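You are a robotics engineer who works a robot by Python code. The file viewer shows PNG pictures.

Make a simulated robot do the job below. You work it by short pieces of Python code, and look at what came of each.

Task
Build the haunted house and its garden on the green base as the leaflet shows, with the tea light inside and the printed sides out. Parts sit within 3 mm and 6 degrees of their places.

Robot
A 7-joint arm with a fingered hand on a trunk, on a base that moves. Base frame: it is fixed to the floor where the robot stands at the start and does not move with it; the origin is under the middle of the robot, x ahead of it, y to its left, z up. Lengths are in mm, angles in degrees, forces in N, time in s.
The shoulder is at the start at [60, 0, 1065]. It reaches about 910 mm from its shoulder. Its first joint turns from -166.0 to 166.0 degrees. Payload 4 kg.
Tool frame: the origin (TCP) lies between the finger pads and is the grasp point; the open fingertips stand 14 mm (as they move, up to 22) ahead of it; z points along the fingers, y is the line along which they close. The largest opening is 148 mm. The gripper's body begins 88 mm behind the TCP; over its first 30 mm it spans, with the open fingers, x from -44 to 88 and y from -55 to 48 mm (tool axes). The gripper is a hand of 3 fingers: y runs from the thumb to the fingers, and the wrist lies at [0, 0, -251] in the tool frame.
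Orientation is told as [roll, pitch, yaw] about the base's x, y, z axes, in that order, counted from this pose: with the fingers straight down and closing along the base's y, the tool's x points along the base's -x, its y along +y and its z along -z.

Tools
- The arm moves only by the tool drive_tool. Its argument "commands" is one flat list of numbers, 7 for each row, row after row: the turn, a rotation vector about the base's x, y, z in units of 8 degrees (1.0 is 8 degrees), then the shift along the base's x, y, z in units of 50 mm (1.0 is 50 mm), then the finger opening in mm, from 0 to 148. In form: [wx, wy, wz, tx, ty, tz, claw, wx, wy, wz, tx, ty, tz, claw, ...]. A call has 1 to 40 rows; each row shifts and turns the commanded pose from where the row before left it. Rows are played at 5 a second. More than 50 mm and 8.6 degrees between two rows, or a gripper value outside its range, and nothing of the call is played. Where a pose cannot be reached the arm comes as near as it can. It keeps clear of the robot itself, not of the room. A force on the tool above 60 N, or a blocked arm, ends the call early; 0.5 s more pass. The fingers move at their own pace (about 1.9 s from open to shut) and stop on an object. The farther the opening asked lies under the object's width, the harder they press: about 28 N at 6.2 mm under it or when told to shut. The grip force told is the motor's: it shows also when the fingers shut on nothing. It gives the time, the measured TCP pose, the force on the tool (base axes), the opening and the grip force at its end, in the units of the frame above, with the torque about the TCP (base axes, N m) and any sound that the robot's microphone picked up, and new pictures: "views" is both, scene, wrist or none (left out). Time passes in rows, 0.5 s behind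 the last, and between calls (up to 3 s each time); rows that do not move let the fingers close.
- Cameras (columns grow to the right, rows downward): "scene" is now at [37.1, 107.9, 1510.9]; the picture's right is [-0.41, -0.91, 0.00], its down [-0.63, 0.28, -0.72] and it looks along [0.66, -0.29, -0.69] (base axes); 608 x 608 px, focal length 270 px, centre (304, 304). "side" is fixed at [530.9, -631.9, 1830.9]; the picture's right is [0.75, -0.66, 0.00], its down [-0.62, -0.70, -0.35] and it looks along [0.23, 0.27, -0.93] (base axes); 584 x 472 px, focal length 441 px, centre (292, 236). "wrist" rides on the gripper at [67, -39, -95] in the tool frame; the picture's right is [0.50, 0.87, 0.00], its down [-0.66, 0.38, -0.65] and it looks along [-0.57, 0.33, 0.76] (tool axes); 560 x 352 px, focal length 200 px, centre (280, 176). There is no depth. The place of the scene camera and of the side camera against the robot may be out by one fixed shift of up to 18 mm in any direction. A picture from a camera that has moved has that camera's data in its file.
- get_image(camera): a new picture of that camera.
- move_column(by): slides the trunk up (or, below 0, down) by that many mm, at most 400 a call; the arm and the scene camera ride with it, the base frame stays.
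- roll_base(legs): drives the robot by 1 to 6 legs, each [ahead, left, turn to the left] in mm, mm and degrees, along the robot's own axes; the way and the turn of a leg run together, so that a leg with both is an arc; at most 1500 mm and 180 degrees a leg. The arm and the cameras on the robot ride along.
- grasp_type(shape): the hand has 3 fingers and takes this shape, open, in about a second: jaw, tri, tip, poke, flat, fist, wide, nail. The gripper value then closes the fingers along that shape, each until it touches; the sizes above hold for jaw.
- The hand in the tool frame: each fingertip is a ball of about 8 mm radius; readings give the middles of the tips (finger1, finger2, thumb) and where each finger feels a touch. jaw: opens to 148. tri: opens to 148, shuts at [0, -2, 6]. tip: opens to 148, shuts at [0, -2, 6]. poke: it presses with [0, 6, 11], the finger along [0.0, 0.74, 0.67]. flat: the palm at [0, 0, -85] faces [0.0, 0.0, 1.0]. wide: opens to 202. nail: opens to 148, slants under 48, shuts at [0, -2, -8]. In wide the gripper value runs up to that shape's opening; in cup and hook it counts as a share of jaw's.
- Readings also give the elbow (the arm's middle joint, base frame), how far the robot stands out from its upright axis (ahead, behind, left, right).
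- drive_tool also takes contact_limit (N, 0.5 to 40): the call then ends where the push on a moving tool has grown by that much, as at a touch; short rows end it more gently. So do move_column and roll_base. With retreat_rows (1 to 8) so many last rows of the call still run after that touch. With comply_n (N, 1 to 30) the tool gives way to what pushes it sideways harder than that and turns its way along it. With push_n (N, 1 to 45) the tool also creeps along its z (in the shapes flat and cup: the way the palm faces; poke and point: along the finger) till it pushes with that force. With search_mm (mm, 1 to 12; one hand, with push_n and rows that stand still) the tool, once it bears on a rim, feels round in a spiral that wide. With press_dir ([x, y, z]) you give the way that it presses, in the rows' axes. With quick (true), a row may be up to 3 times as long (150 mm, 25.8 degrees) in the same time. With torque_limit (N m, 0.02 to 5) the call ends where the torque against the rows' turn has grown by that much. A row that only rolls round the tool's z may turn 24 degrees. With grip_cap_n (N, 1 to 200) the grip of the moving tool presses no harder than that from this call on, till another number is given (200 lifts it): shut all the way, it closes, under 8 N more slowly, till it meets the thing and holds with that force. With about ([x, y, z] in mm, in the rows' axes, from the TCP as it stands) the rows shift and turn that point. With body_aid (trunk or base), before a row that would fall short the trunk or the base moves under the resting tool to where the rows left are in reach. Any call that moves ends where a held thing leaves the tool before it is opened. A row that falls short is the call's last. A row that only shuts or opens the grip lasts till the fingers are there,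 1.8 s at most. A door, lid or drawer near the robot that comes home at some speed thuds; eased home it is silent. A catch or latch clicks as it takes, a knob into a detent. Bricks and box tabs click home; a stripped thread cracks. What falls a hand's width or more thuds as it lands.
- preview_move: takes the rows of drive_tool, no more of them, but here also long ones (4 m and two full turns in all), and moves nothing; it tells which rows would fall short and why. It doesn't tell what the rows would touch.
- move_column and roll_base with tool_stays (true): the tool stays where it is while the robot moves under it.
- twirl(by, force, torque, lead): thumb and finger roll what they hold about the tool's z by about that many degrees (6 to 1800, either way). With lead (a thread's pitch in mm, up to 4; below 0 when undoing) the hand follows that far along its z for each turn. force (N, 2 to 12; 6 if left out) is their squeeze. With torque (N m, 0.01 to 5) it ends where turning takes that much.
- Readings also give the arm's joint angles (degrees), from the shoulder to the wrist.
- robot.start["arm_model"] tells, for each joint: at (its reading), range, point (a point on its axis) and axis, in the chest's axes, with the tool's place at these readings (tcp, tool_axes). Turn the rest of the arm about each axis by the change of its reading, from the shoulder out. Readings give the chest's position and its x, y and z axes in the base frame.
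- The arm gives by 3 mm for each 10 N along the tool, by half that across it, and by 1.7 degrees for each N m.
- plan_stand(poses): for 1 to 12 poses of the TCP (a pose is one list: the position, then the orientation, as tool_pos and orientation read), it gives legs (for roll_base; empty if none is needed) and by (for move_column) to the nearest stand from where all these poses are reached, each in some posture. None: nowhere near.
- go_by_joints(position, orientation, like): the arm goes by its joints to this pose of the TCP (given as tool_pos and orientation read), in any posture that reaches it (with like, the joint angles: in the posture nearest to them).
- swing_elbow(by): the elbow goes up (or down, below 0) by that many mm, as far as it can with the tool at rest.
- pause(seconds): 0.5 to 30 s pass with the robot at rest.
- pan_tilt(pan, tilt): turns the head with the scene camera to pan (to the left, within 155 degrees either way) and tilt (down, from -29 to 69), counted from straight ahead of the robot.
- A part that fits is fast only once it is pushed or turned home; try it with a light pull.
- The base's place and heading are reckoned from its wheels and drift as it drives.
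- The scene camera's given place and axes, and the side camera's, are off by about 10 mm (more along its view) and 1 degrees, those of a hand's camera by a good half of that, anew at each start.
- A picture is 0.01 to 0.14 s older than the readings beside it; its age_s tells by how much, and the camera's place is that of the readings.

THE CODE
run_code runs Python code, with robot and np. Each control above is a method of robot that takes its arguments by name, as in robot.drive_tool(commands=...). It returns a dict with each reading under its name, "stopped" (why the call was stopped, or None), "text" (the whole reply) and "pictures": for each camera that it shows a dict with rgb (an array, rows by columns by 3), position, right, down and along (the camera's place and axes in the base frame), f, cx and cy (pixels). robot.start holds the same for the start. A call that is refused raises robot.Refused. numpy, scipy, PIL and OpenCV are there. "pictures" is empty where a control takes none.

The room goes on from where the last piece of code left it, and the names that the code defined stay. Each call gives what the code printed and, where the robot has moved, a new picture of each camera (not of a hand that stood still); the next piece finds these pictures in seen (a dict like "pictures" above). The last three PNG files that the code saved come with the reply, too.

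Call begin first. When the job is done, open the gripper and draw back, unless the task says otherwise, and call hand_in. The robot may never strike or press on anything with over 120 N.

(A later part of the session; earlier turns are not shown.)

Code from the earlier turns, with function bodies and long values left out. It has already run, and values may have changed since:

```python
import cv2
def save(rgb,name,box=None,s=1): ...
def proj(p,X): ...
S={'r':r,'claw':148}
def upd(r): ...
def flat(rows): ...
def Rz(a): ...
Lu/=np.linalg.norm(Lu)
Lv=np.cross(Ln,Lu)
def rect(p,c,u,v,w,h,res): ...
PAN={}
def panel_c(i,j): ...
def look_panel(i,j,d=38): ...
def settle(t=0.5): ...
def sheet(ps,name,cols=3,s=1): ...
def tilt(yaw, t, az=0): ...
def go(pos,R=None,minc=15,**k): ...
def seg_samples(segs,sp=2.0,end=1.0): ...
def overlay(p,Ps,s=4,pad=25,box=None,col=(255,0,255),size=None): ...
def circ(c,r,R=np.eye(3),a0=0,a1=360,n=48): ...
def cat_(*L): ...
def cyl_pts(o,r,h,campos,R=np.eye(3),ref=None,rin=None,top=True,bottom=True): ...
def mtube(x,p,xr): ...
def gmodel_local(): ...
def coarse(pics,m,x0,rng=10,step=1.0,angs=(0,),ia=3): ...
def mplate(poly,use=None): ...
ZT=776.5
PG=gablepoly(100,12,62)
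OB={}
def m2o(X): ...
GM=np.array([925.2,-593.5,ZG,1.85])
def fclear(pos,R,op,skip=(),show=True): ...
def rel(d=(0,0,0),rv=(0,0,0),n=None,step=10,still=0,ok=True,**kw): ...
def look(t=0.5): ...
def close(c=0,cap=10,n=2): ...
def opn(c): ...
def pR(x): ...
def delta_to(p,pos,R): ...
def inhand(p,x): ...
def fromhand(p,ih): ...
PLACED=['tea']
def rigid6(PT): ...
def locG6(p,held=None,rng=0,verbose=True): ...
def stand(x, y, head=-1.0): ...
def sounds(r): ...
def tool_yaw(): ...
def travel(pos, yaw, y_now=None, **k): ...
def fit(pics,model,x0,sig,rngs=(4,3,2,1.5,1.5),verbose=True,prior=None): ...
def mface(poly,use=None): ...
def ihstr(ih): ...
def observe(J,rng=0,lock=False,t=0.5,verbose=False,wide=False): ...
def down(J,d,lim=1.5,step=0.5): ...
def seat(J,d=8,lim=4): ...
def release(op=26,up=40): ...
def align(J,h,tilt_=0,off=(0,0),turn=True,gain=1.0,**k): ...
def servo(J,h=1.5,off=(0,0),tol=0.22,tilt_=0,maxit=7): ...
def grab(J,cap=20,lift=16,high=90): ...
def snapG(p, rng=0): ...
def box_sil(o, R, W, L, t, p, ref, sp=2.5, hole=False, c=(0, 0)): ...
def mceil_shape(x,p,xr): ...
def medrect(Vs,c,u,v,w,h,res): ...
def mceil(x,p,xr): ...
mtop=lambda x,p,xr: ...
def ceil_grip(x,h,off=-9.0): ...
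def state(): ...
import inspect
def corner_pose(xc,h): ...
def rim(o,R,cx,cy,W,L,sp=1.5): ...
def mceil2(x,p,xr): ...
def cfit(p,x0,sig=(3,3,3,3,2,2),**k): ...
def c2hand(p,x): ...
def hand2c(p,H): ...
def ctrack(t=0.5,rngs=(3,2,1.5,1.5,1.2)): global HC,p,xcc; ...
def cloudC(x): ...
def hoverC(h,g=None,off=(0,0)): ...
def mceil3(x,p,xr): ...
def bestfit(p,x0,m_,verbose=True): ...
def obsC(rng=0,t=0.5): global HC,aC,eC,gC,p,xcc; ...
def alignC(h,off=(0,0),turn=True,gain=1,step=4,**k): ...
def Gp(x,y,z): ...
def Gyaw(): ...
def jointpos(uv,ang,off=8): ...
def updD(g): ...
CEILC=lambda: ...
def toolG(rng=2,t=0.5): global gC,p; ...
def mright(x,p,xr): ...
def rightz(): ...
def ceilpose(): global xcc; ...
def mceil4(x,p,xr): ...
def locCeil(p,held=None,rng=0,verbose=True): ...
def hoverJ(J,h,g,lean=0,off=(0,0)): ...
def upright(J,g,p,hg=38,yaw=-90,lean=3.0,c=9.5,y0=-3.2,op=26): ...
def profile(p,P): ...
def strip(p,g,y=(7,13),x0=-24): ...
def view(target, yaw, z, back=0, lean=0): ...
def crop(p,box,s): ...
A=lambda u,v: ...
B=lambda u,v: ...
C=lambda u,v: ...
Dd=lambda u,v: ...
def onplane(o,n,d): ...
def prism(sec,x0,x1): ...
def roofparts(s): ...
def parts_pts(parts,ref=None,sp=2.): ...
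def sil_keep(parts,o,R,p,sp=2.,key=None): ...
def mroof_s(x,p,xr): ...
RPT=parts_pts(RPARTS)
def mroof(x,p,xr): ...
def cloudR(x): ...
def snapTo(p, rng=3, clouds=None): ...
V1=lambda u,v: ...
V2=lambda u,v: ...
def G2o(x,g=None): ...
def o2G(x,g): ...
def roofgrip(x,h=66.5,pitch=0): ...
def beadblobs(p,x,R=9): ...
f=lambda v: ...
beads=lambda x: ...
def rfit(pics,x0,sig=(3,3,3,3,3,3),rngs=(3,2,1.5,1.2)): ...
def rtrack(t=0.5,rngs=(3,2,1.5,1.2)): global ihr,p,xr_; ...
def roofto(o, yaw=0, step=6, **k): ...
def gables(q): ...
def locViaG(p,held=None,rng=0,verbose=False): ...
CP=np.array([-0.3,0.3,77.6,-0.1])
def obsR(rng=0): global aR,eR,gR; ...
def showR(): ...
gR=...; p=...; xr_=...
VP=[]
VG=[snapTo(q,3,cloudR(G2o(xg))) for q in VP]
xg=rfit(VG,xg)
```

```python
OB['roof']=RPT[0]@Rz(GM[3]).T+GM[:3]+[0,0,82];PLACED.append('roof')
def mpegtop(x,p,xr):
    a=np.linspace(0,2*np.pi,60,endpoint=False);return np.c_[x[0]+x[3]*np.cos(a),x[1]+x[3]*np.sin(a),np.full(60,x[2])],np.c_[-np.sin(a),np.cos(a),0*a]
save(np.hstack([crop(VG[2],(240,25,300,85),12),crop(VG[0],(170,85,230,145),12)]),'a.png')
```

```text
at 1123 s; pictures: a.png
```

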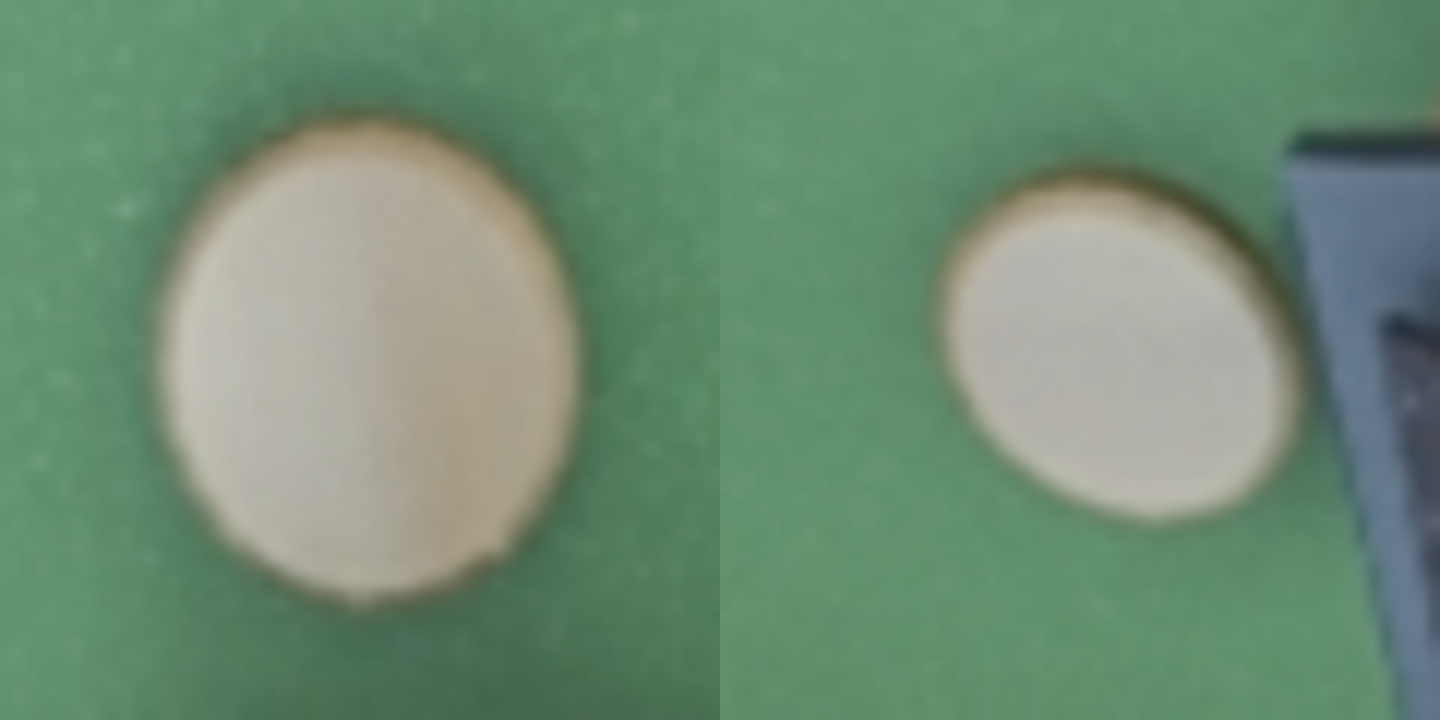

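```python
travel(Gp(-25,-140,190),20,step=15,ang=8,claw=24)
PP=[]
for xyz,yaw in (((-25,-150,40),50),((-35,-135,40),-30)):
    pos,R=Gp(*xyz),tilt(yaw,0);fclear(pos,R,24);travel(Gp(xyz[0],xyz[1],110),yaw,step=15,ang=8);go(pos,R,step=12);PP.append(snapTo(look(),3))
go(Gp(-60,-135,200),step=20)
def mpeg(x,p,xr):
    c=p['position']-[xr[0],xr[1],0];az=np.degrees(np.arctan2(c[1],c[0]))
    return cat_(circ([x[0],x[1],x[2]],x[3],n=48),circ([x[0],x[1],0],x[4],a0=az-60,a1=az+60,n=20))
xp=fit(PP+[VG[2],VG[0]],mpeg,[1.6,-113.3,10,19.5,21.2],[3,3,3,2,2],rngs=(3,2,1.5,1.2))
sheet([overlay(q,mpeg(xp,q,xp)[0],size=(700,700),pad=10) for q in PP],'a.png',2)
def ispic(v): return isinstance(v,dict) and 'rgb' in v and 'position' in v
for k,v in list(globals().items()):
    if ispic(v): print(k,np.round(v['position']),np.round(v['along'],2),v['rgb'].shape)
    elif isinstance(v,(list,tuple)) and len(v) and ispic(v[0]): print(k,len(v),np.round(v[0]['position']),np.round(v[0]['along'],2))
    elif isinstance(v,dict) and len(v) and all(ispic(a) for a in v.values()): print(k,list(v)[:14])
```

```text
finger clearance {'ceil': 24.8, 'roof': 30.7, 'sideR': 30.8, 'front': 36.9}
n 181 inl 0.98; finger clearance {'ceil': 17.8, 'front': 28.3, 'roof': 29.6, 'sideR': 30.8}
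n 146 inl 1.00; fit [   2.06 -113.87    9.97   19.29   21.19] sd [0.15 0.1  0.19 0.08 0.18] n 174 inl 0.88 med 0.11
seen ['scene', 'wrist', 'side']
p [ 854. -641. 1067.] [ 0.55  0.33 -0.77] (352, 560, 3)
P0 ['scene', 'wrist', 'side']
sc [  46. -631. 1514.] [ 0.74 -0.01 -0.67] (608, 608, 3)
w [ 300. -960. 1151.] [ 0.57  0.33 -0.76] (352, 560, 3)
sd [ 531. -632. 1831.] [ 0.23  0.27 -0.93] (472, 584, 3)
LP 3 [ 326. -691. 1054.] [ 0.99 -0.   -0.16]
PAN [(0, 0), (0, 1), (0, 2), (0, 3), (1, 3), (1, 2), (1, 1), (1, 0), (2, 0), (2, 1), (2, 2), (2, 3)]
As [  48. -155. 1515.] [ 0.74 -0.01 -0.67] (608, 608, 3)
V 20 [ 522. -260. 1055.] [ 0.65  0.   -0.76]
G 4 [ 639. -282. 1155.] [ 0.5  -0.42 -0.76]
G1 4 [ 638. -281. 1157.] [ 0.52 -0.42 -0.75]
q [ -2. 119. 277.] [-0.   -0.66 -0.75] (352, 560, 3)
GP 4 [ 558. -259. 1198.] [ 0.01 -0.37 -0.93]
H 12 [ 238. -156. 1634.] [ 0.91 -0.01 -0.42]
SL 3 [ 681. -297. 1158.] [ 0.66  0.01 -0.75]
GV 15 [ 810. -513.  995.] [ 0.33 -0.56 -0.76]
GC 15 [ 809. -512.  997.] [ 0.34 -0.57 -0.75]
GV1 15 [ 809. -512.  997.] [ 0.34 -0.57 -0.75]
pf [ 749. -238. 1091.] [ 0.42 -0.57 -0.71] (352, 560, 3)
pics 6 [ 521. -262. 1057.] [ 0.66  0.01 -0.75]
p1 [ 724. -323.  938.] [ 0.65 -0.1  -0.75] (352, 560, 3)
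p2 [ 721. -323.  892.] [ 0.65 -0.1  -0.75] (352, 560, 3)
p3 [ 725. -322.  893.] [ 0.65 -0.11 -0.75] (352, 560, 3)
p4 [ 725. -322.  893.] [ 0.65 -0.11 -0.75] (352, 560, 3)
p5 [ 725. -323.  905.] [ 0.65 -0.1  -0.75] (352, 560, 3)
pa [ 862. -537. 1006.] [ 0.33 -0.57 -0.75] (352, 560, 3)
pb [ 846. -539.  935.] [ 0.33 -0.56 -0.76] (352, 560, 3)
pc [ 927. -209.  929.] [-0.41  0.57 -0.71] (352, 560, 3)
pd [ 927. -209.  940.] [-0.41  0.58 -0.71] (352, 560, 3)
ps 5 [ 559. -207.  992.] [ 0.53  0.38 -0.76]
pe [ 481.  -91. 1551.] [ 0.62 -0.57 -0.54] (352, 560, 3)
pg [ 749. -238. 1091.] [ 0.42 -0.57 -0.71] (352, 560, 3)
HV 5 [ 854. -539. 1017.] [ 0.34 -0.56 -0.75]
HS 5 [ 858. -527. 1018.] [ 0.35 -0.56 -0.75]
CV 6 [599. -91. 997.] [ 0.34 -0.57 -0.75]
pc1 [ 816. -608.  997.] [ 0.67  0.01 -0.75] (352, 560, 3)
RP 5 [ 673. -227.  977.] [ 0.01 -0.66 -0.75]
VP 3 [ 796. -609. 1067.] [ 0.66  0.01 -0.75]
VG 3 [-125.   -1.  287.] [ 0.66 -0.   -0.75]
PP 2 [ -42. -230.  137.] [ 0.12  0.66 -0.74]
at 1135 s; pictures: scene, wrist, side, a.png
```

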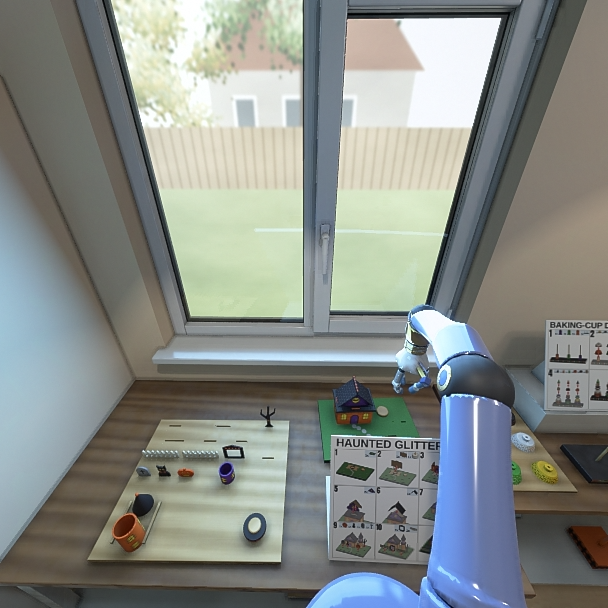

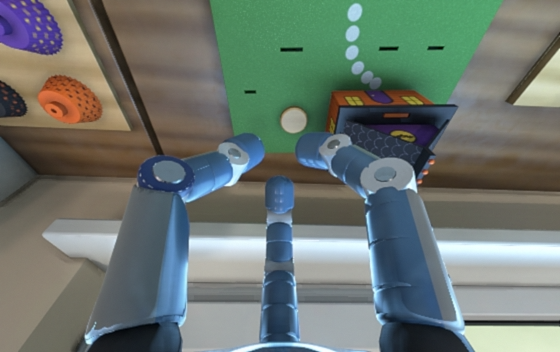

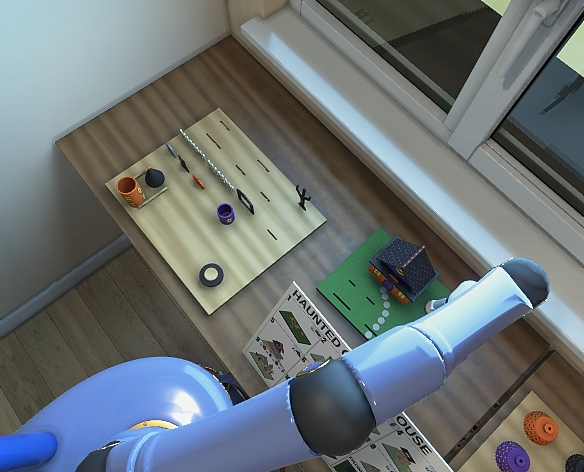

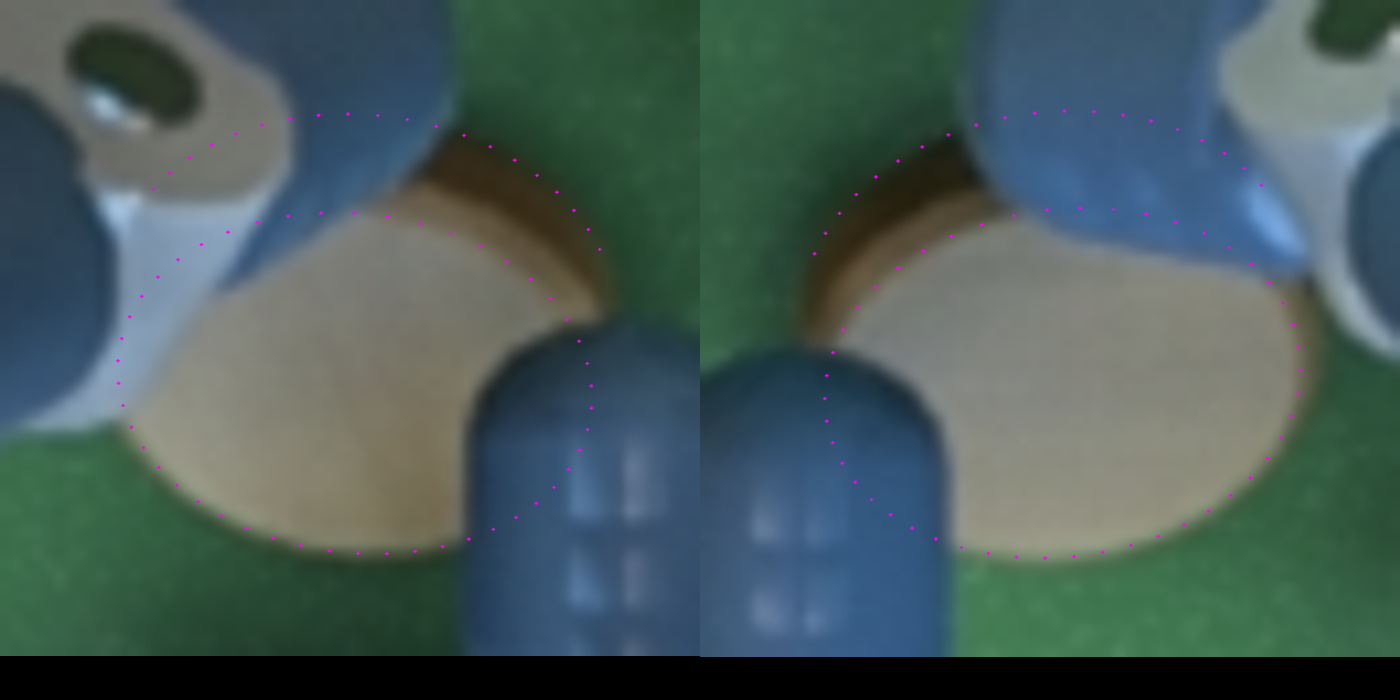

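```python
import os
print(os.getcwd(),sorted(os.listdir('.')))
for k,v in list(globals().items()):
    if isinstance(v,dict) and len(v) and not k.startswith('_') and any(isinstance(a,(list,np.ndarray,dict)) for a in v.values()) and not ispic(v): print(k,list(v)[:13])
    elif isinstance(v,np.ndarray) and v.ndim==3: print('arr',k,v.shape)
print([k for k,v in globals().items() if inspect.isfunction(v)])
```

```text
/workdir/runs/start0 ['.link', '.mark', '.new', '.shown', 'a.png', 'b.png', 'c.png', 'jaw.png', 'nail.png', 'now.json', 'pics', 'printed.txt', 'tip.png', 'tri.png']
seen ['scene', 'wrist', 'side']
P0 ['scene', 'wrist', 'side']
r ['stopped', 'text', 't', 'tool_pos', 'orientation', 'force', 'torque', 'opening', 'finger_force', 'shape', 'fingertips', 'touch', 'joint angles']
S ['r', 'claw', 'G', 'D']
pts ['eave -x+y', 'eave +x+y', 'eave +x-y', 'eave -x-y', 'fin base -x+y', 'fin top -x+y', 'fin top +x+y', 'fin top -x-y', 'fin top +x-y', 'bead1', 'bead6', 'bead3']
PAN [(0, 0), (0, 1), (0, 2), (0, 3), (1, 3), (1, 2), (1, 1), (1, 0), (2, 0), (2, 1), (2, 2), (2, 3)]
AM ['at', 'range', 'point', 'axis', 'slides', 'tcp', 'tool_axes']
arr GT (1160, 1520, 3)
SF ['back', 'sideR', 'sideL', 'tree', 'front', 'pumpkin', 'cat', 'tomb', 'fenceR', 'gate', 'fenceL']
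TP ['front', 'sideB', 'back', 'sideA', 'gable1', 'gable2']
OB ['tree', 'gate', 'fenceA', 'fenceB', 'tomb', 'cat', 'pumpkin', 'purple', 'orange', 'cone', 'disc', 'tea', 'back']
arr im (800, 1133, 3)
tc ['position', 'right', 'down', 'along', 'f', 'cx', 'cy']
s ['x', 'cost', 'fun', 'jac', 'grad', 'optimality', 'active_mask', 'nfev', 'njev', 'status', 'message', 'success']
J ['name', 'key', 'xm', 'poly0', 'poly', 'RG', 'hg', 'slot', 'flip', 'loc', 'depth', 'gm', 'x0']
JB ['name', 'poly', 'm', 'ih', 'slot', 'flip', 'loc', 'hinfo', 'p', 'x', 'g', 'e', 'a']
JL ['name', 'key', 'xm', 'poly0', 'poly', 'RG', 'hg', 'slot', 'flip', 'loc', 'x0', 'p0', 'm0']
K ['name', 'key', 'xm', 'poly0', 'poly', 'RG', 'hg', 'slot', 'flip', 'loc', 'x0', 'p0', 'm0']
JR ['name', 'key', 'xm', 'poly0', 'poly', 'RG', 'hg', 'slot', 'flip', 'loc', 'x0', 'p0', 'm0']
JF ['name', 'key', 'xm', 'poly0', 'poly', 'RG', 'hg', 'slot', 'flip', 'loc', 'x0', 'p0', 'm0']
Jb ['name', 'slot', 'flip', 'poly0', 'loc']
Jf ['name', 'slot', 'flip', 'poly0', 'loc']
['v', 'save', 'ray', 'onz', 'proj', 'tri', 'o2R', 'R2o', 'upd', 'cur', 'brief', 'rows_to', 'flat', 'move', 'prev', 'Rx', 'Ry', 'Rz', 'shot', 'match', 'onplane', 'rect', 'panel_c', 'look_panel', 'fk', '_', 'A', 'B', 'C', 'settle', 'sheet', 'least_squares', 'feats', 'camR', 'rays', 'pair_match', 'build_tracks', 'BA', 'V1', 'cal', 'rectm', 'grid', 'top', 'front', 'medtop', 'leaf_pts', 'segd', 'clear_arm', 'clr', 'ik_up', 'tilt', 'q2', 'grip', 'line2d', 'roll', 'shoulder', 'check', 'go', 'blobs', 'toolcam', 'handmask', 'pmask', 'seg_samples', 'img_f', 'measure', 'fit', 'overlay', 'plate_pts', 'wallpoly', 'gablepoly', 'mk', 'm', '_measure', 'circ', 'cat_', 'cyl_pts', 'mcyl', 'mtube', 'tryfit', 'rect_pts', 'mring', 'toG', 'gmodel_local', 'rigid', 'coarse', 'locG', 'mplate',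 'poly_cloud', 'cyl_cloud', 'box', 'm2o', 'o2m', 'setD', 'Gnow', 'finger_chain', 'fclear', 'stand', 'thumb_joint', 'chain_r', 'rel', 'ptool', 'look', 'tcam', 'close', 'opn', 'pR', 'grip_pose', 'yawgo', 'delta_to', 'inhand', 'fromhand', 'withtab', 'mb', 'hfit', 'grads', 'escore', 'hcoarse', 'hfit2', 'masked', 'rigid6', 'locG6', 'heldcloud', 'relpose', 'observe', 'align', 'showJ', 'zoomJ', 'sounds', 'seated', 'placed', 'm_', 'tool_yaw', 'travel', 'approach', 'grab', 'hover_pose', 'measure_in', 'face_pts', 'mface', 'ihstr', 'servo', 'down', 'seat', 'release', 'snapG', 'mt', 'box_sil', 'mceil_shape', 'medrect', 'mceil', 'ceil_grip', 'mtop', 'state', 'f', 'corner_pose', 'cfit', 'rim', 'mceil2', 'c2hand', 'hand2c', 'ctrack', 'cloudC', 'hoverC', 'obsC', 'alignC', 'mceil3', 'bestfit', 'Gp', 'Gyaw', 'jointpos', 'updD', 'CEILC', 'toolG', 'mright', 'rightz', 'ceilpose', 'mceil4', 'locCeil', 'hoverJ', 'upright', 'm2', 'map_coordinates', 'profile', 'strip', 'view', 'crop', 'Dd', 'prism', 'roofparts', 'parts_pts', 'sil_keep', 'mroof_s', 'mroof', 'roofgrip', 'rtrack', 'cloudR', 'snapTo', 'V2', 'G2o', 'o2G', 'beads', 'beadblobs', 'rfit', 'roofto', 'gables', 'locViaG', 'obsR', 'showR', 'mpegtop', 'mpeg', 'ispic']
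at 1135 s; pictures: none, as the robot has not moved
```

```python
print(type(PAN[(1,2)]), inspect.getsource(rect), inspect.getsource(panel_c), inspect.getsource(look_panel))
v_=PAN[(1,2)]
print([type(a) for a in v_] if isinstance(v_,(list,tuple)) else None)
```

```text
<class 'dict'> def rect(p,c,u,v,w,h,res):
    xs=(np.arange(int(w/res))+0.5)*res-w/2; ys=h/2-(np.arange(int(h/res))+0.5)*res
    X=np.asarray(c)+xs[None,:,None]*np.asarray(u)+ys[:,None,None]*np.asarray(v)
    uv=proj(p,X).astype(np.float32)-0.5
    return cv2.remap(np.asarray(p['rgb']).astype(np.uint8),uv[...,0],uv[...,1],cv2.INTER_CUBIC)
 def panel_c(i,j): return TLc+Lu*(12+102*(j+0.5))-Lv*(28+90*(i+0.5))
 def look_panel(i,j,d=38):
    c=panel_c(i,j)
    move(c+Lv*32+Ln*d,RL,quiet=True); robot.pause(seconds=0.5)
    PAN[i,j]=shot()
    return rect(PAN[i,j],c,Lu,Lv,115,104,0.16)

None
at 1135 s; pictures: none, as the robot has not moved
```

```python
ims=[rect(PAN[k],panel_c(*k),Lu,Lv,108,96,0.14) for k in [(1,2),(1,3),(2,2),(2,3)]]
sheet(ims,'a.png',2)
```

```text
at 1135 s; pictures: a.png
```

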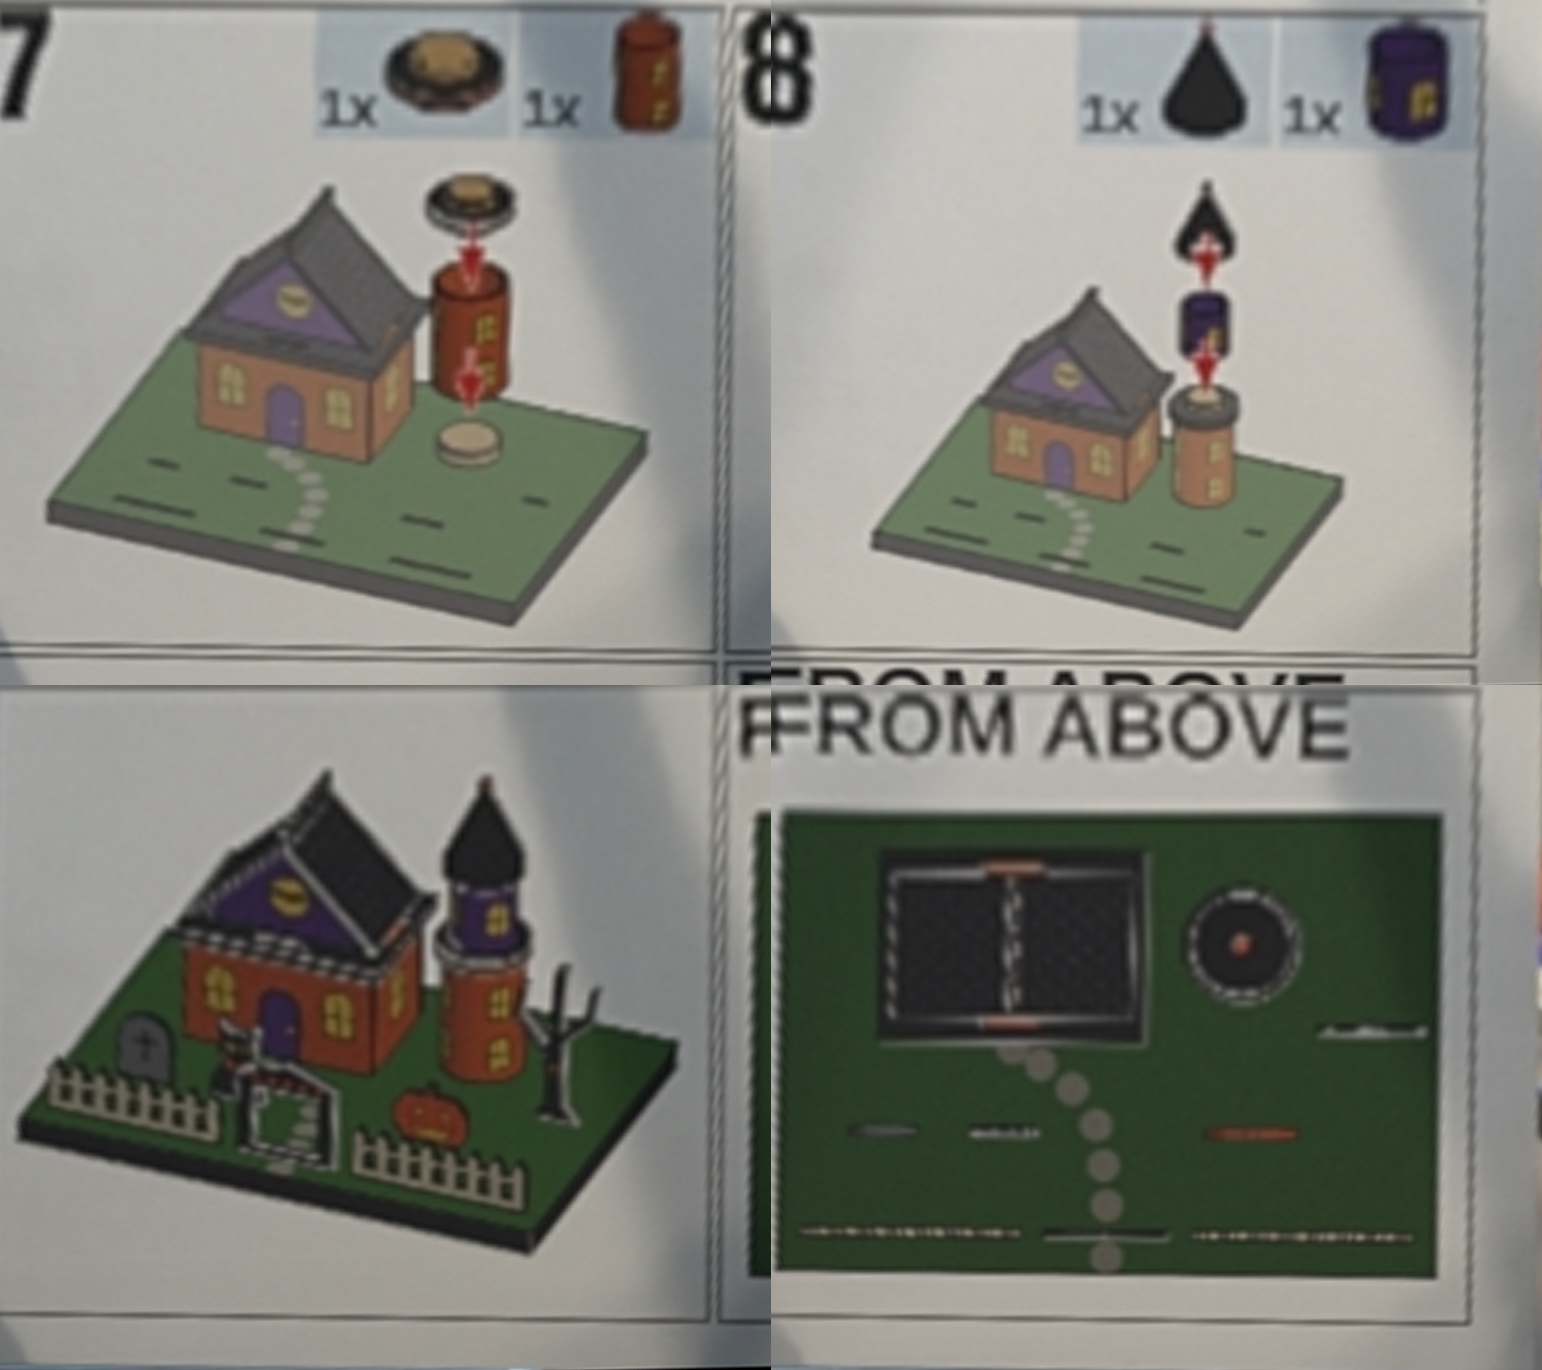

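```python
go([845,-700,1005],step=20);go([840,-560,1005],step=30);stand(215,-290)
opn(148);go([740,-180,975],step=35)
S['D'][:]=[0,-11,-0.73]
TV=[]
c=m2o([600,10,0])
for yaw,z,back in [(-30,885,25),(50,885,10),(-120,885,10),(-210,885,20)]:
    pos,R=view(c,yaw,z,back);travel(pos+[0,0,20],yaw,step=30,ang=8);go(pos,R,step=15);TV.append(look())
sheet(TV,'a.png',cols=2,s=1.4)
```

```text
base [216.6, -296.0, -1.5] chest [217.3, -295.8, 1148.2] t 1140.1 None [678.0, 327.0, 330.0, 289.0]
finger clearance {'cone': 28.5, 'orange': 45.1}
finger clearance {'orange': 30.5, 'cone': 62.8, 'cat': 72.4, 'pumpkin': 75.1}
finger clearance {'orange': 40.4, 'cone': 51.8, 'tomb': 66.2, 'cat': 77.3}
finger clearance {'orange': 15.1, 'cone': 62.7, 'tomb': 73.9, 'pumpkin': 75.0}
at 1162 s; pictures: scene, wrist, side, a.png
```

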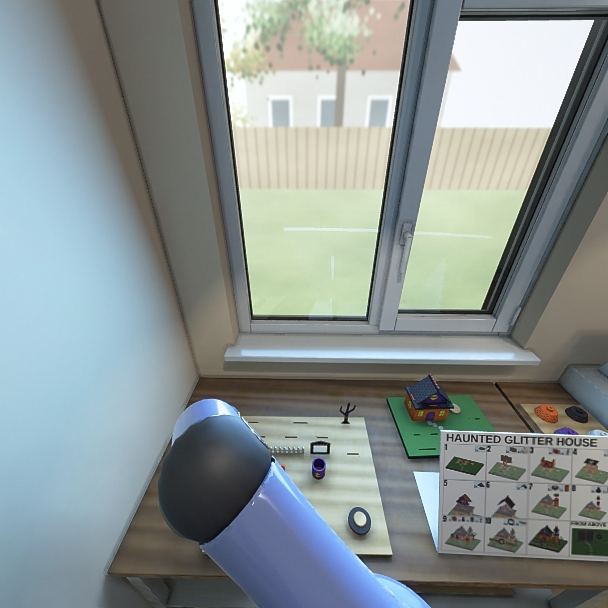

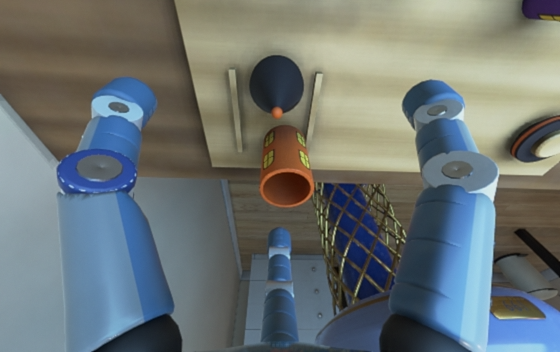

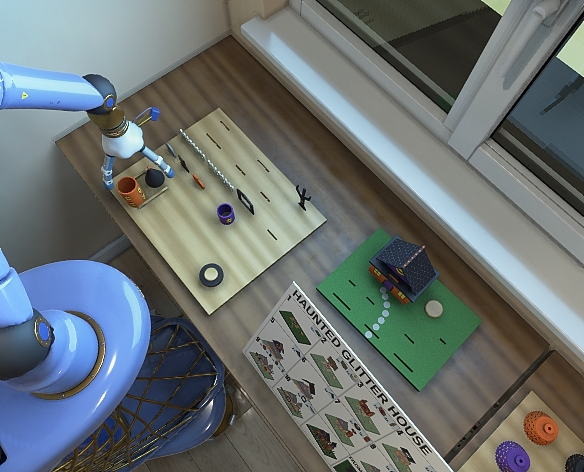

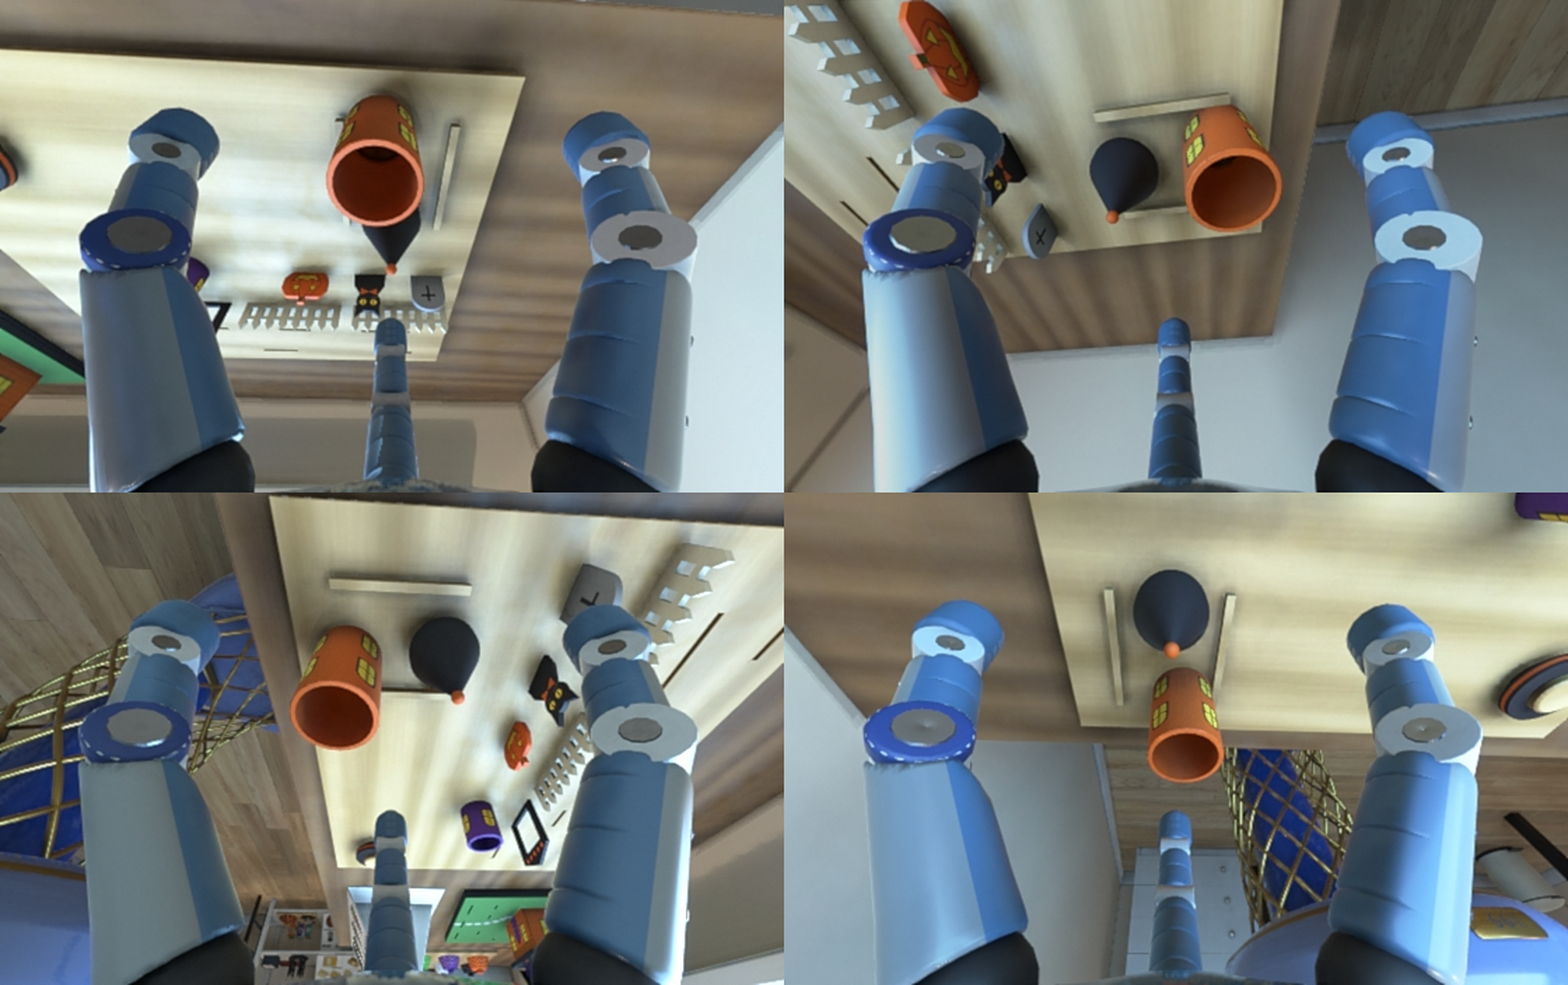

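```python
x0=np.r_[m2o([567.8,4.1,ZT]),25,79,21.7]
x0=coarse(TV,mtube,x0,6,angs=(0,),ia=3)
xo=fit(TV,mtube,x0,[3,3,.5,1,2,1],rngs=(4,3,2,1.5,1.5))
def unwrap(p,o,r,h,R=np.eye(3),res=0.25):
    a=np.radians(np.arange(0,360,0.5));z=np.arange(h,0,-res);N=np.c_[np.cos(a),np.sin(a),0*a]@R.T
    X=np.asarray(o)+r*N[None]+z[:,None,None]*R[:,2];uv=proj(p,X).astype(np.float32)-.5
    im=cv2.remap(np.asarray(p['rgb']).astype(np.uint8),uv[...,0],uv[...,1],cv2.INTER_CUBIC);V=p['position']-X;V[...,2]=0
    c=(V*N[None]).sum(2)/np.linalg.norm(V,axis=2);im[c<0.3]=0
    for k in range(0,360,15): cv2.line(im,(2*k,0),(2*k,14 if k%45==0 else 6),(255,255,255),1)
    return im
ims=[]
for q in TV:
    x=fit([q],mtube,xo,[2,2,.3,.01,.01,.01],rngs=(3,2,1.5),verbose=False);ims.append(unwrap(q,x[:3],x[3],x[4]))
sheet(ims,'a.png',2)
def cone_sil(o,R,r,z0,za,p,ref,zmax,n=16):
    # cone with base radius r at height z0 and (virtual) apex at za
    c=R.T@(p['position']-o);k=(za-z0)/(za-c[2]) if abs(za-c[2])>1e-6 else 1e6
    cb=c[:2]*k;d=np.linalg.norm(cb);az=np.degrees(np.arctan2(cb[1],cb[0]));ha=np.degrees(np.arccos(min(r/d,0.999)));L=[]
    for s in (-1,1):
        e=np.array([np.cos(np.radians(az+s*ha))*r,np.sin(np.radians(az+s*ha))*r,z0]);t=e+(np.array([0,0,za])-e)*(zmax-z0)/(za-z0)
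        L.append(seg_samples([(o+R@e,o+R@t,n)])[:2])
    if k<0: a0,a1=az+ha,az+360-ha
    else: a0,a1=az-ha,az+ha
    return L,(a0,a1)
def ball_sil(c,r,p,n=12,a0=0,a1=360):
    d=p['position']-c;d/=np.linalg.norm(d);u=np.cross([0,0,1.],d);u/=np.linalg.norm(u);v=np.cross(d,u);return circ(c,r,np.c_[u,v,d],a0,a1,n)
def mcone_s(x,p,xr):
    o=np.array(x[:3]);L,(a0,a1)=cone_sil(o,np.eye(3),x[3],x[4],x[5],p,None,50)
    return cat_(*L,circ(o+[0,0,x[4]],x[3],a0=a0,a1=a1,n=40),ball_sil(o+[0,0,x[6]],x[7],p,10,-30,210))
x0=np.r_[m2o([637,19,ZT]),25,0,65,66,3.5];x0=coarse(TV[1:],mcone_s,x0,6,angs=(0,))
xk=fit(TV[1:],mcone_s,x0,[3,3,.01,2,5,6,5,1],rngs=(5,4,3,2,1.5,1.5))
sheet([overlay(q,mcone_s(xk,q,xk)[0],size=(500,560),pad=10) for q in TV[1:]],'b.png',3)
```

```text
fit [573.17  -5.62 776.87  24.4   78.28  21.68] sd [0.05 0.05 0.32 0.04 0.33 0.06] n 490 inl 0.72 med 0.40
fit [642.6    5.66 776.5   27.23   9.4   77.73  66.67   4.3 ] sd [0.09 0.1  0.01 0.08 0.29 0.76 0.58 0.23] n 217 inl 0.53 med 0.51
at 1162 s; pictures: a.png, b.png
```

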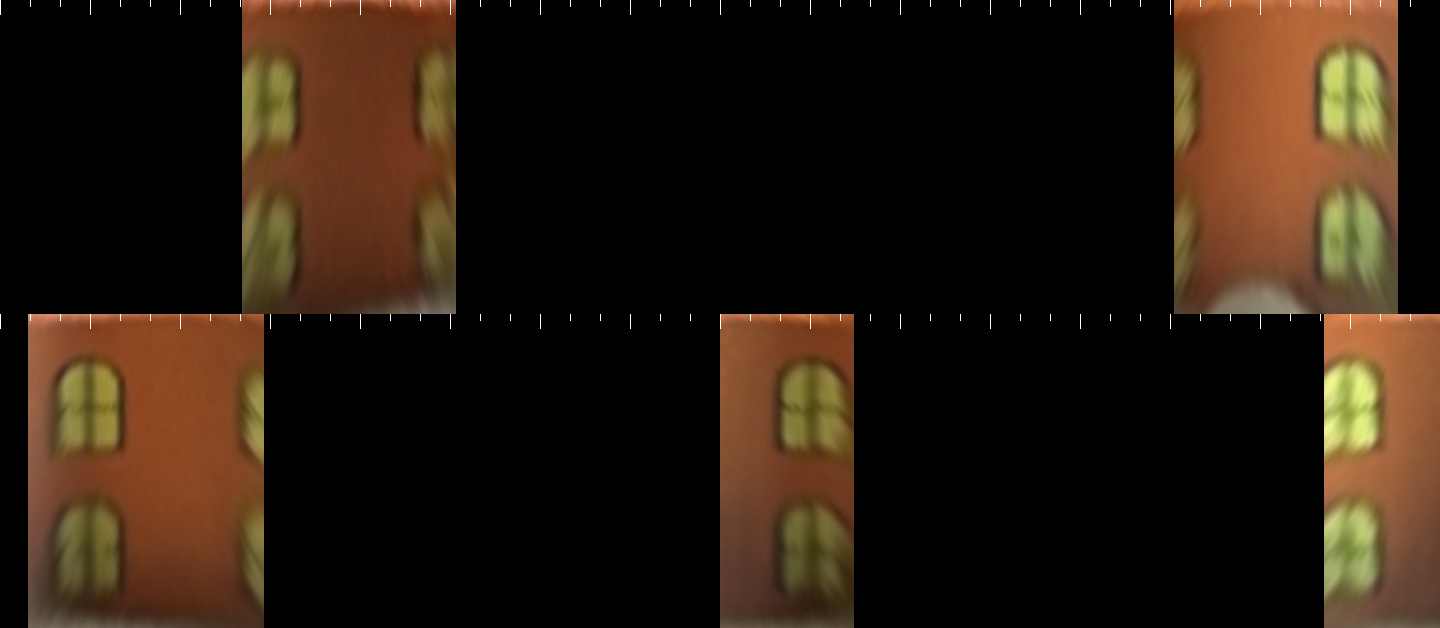

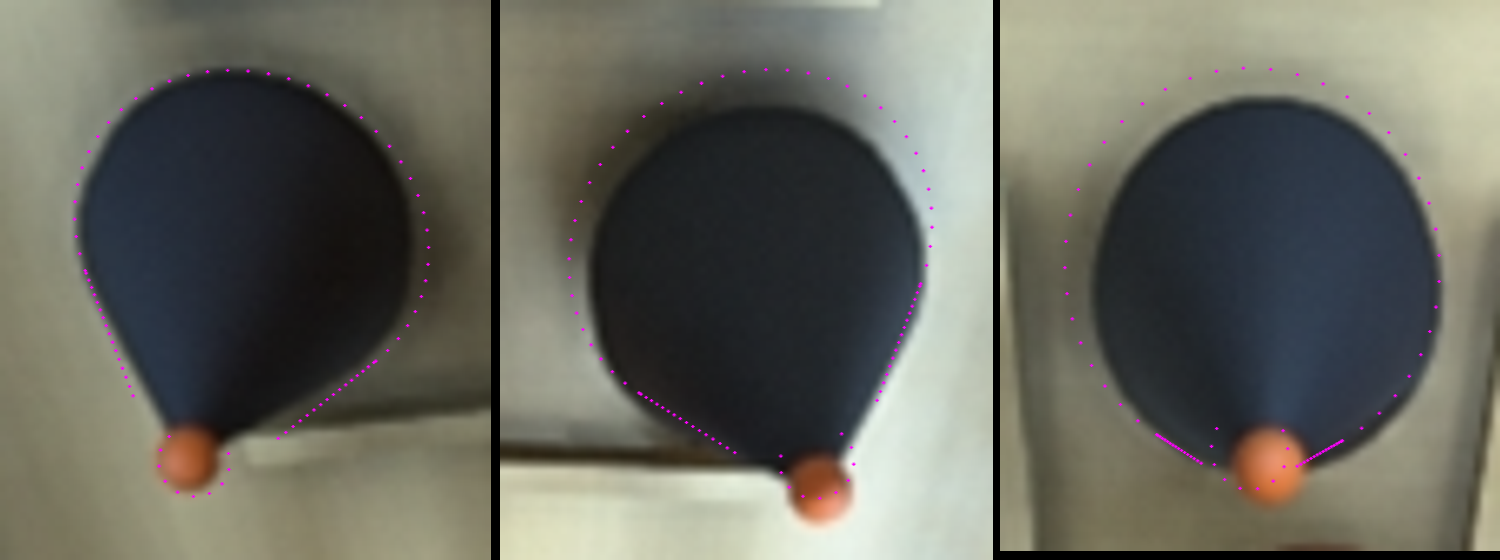

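```python
def tubegrip(o,yaw,hg): R=tilt(yaw,0);return np.array(o[:3])+[0,0,hg+6],R
pos,R=tubegrip(xo,-1.8,60);fclear(pos,R,66,skip=('orange',))
travel(pos+[0,0,70],-120,step=25,ang=8);travel(pos+[0,0,60],-1.8,step=25,ang=8,claw=66);go(pos+[0,0,32],step=10)
p=look();xo=fit([p],mtube,xo,[3,3,.3,1,1,1],rngs=(4,3,2,1.5,1.5));pa=p
d,rv=delta_to(p,*tubegrip(xo,-1.8,60));print(d);rel([d[0],d[1],0],rv);rel([0,0,d[2]],step=4,contact_limit=2,ok=False)
p=look();xo=fit([p],mtube,xo,[3,3,.3,1,1,1],rngs=(4,3,2,1.5,1.5));print(delta_to(p,*tubegrip(xo,-1.8,60)))
save(overlay(p,mtube(xo,p,xo)[0],s=5,box=[180,60,380,270],col=(0,255,255)),'a.png')
```

```text
finger clearance {'cone': 16.7, 'cat': 101.5}
fit [574.06  -5.16 776.89  24.48  78.6   21.81] sd [0.26 0.16 0.3  0.13 0.4  0.11] n 124 inl 0.80 med 0.15
[  1.45   0.89 -32.48]
fit [572.43  -6.28 776.86  24.37  78.25  21.7 ] sd [0.26 0.15 0.3  0.13 0.31 0.11] n 113 inl 0.78 med 0.19
(array([0.46, 0.37, 1.13]), array([ 0.25,  0.08, -0.08]))
at 1173 s; pictures: scene, wrist, side, a.png
```

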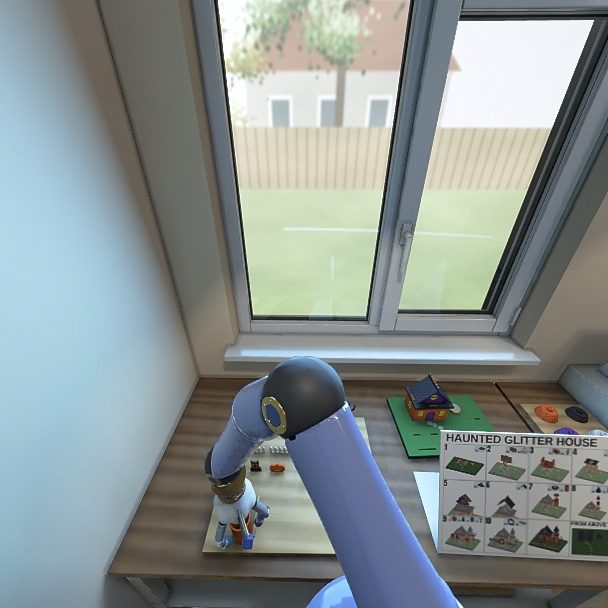

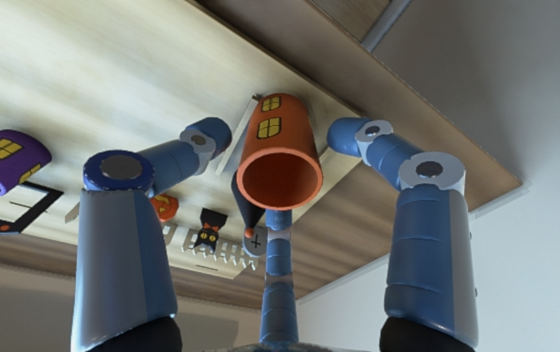

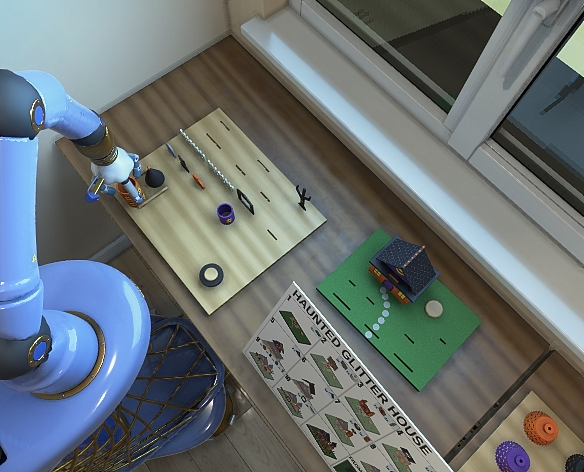

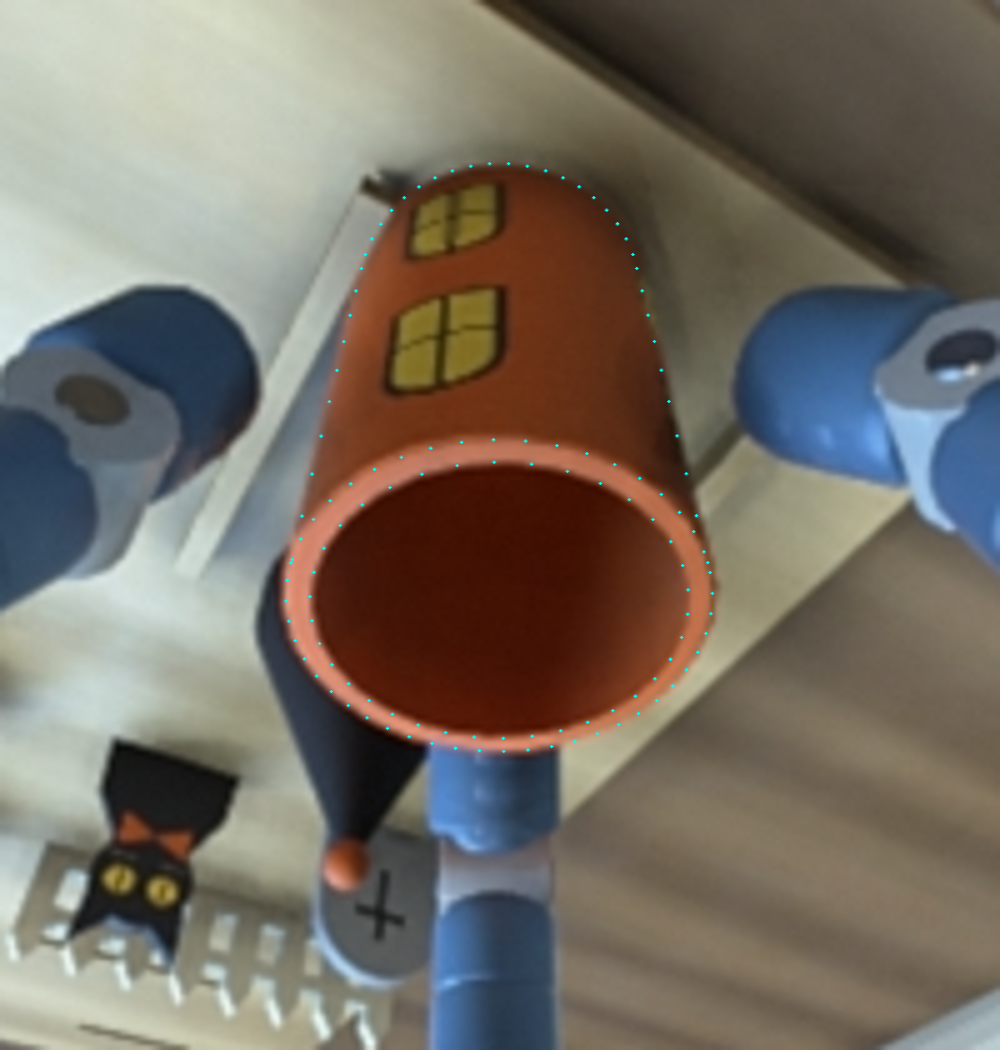

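```python
def mtube6(r,h,rin):
    return lambda x,p,xr:cyl_pts(np.array(x[:3]),r,h,p['position'],R=pR(x),ref=(np.array(xr[:3]),pR(xr)),rin=rin)
T=dict(m=mtube6(24.6,78.3,21.75),r=24.6,h=78.3,ih=inhand(p,np.r_[xo[:3],-1.8,0,0]))
def ttrack(T,t=0.5,rngs=(3,2,1.5,1.5)):
    p=look(t);x=fit([p],T['m'],fromhand(p,T['ih']),[1.5,1.5,1.5,.01,2,2],rngs=rngs,verbose=False);T.update(p=p,x=x,ih=inhand(p,x))
    print('part',x.round(2),'in hand',T['ih'][0].round(2),'up',np.degrees(T['ih'][1][:2,2]).round(2),'inl %.2f n %d'%(fit.info['inl'],fit.info['n']))
close(0,10);ttrack(T);rel([0,0,10],step=2,contact_limit=4);ttrack(T);rel([-5,-5,90],step=12);ttrack(T);state();del OB['orange']
p=T['p'];save(overlay(p,T['m'](T['x'],p,T['x'])[0],s=5,box=[180,60,380,270],col=(0,255,255)),'a.png')
```

```text
open 46.0 gf 10.3 tips [[25.8, 15.3, 5.3], [-26.5, 15.1, 5.2], [0.3, -30.2, 5.4]] F [0.11, 0.15, -0.01] ['touch: [[20.1, 12.0, 4.7], [-20.8, 11.8, 4.8], [0.1, -24.3, 4.7]]']
part [573.    -5.83 777.12  -1.8   -0.18   0.62] in hand [-0.91  1.14 64.61] up [ 0.09 -0.87] inl 0.88 n 101
part [572.91  -4.9  787.56  -1.85   0.21   0.45] in hand [-0.38  1.09 64.81] up [-0.37 -0.62] inl 0.84 n 102
part [568.98  -9.33 877.24  -1.86   0.62   0.51] in hand [-0.67  1.37 65.04] up [-0.44 -0.69] inl 0.92 n 100
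open 45.6 gf 9.9 tips [[24.8, 15.1, 5.3], [-26.5, 15.1, 5.2], [0.7, -29.7, 4.8]] ['touch: [[20.9, 11.9, 5.9], [-21.3, 12.0, 5.0], [0.1, -23.8, 5.2]]'] F [0.06, -0.19, -0.2] []
at 1180 s; pictures: scene, wrist, side, a.png
```

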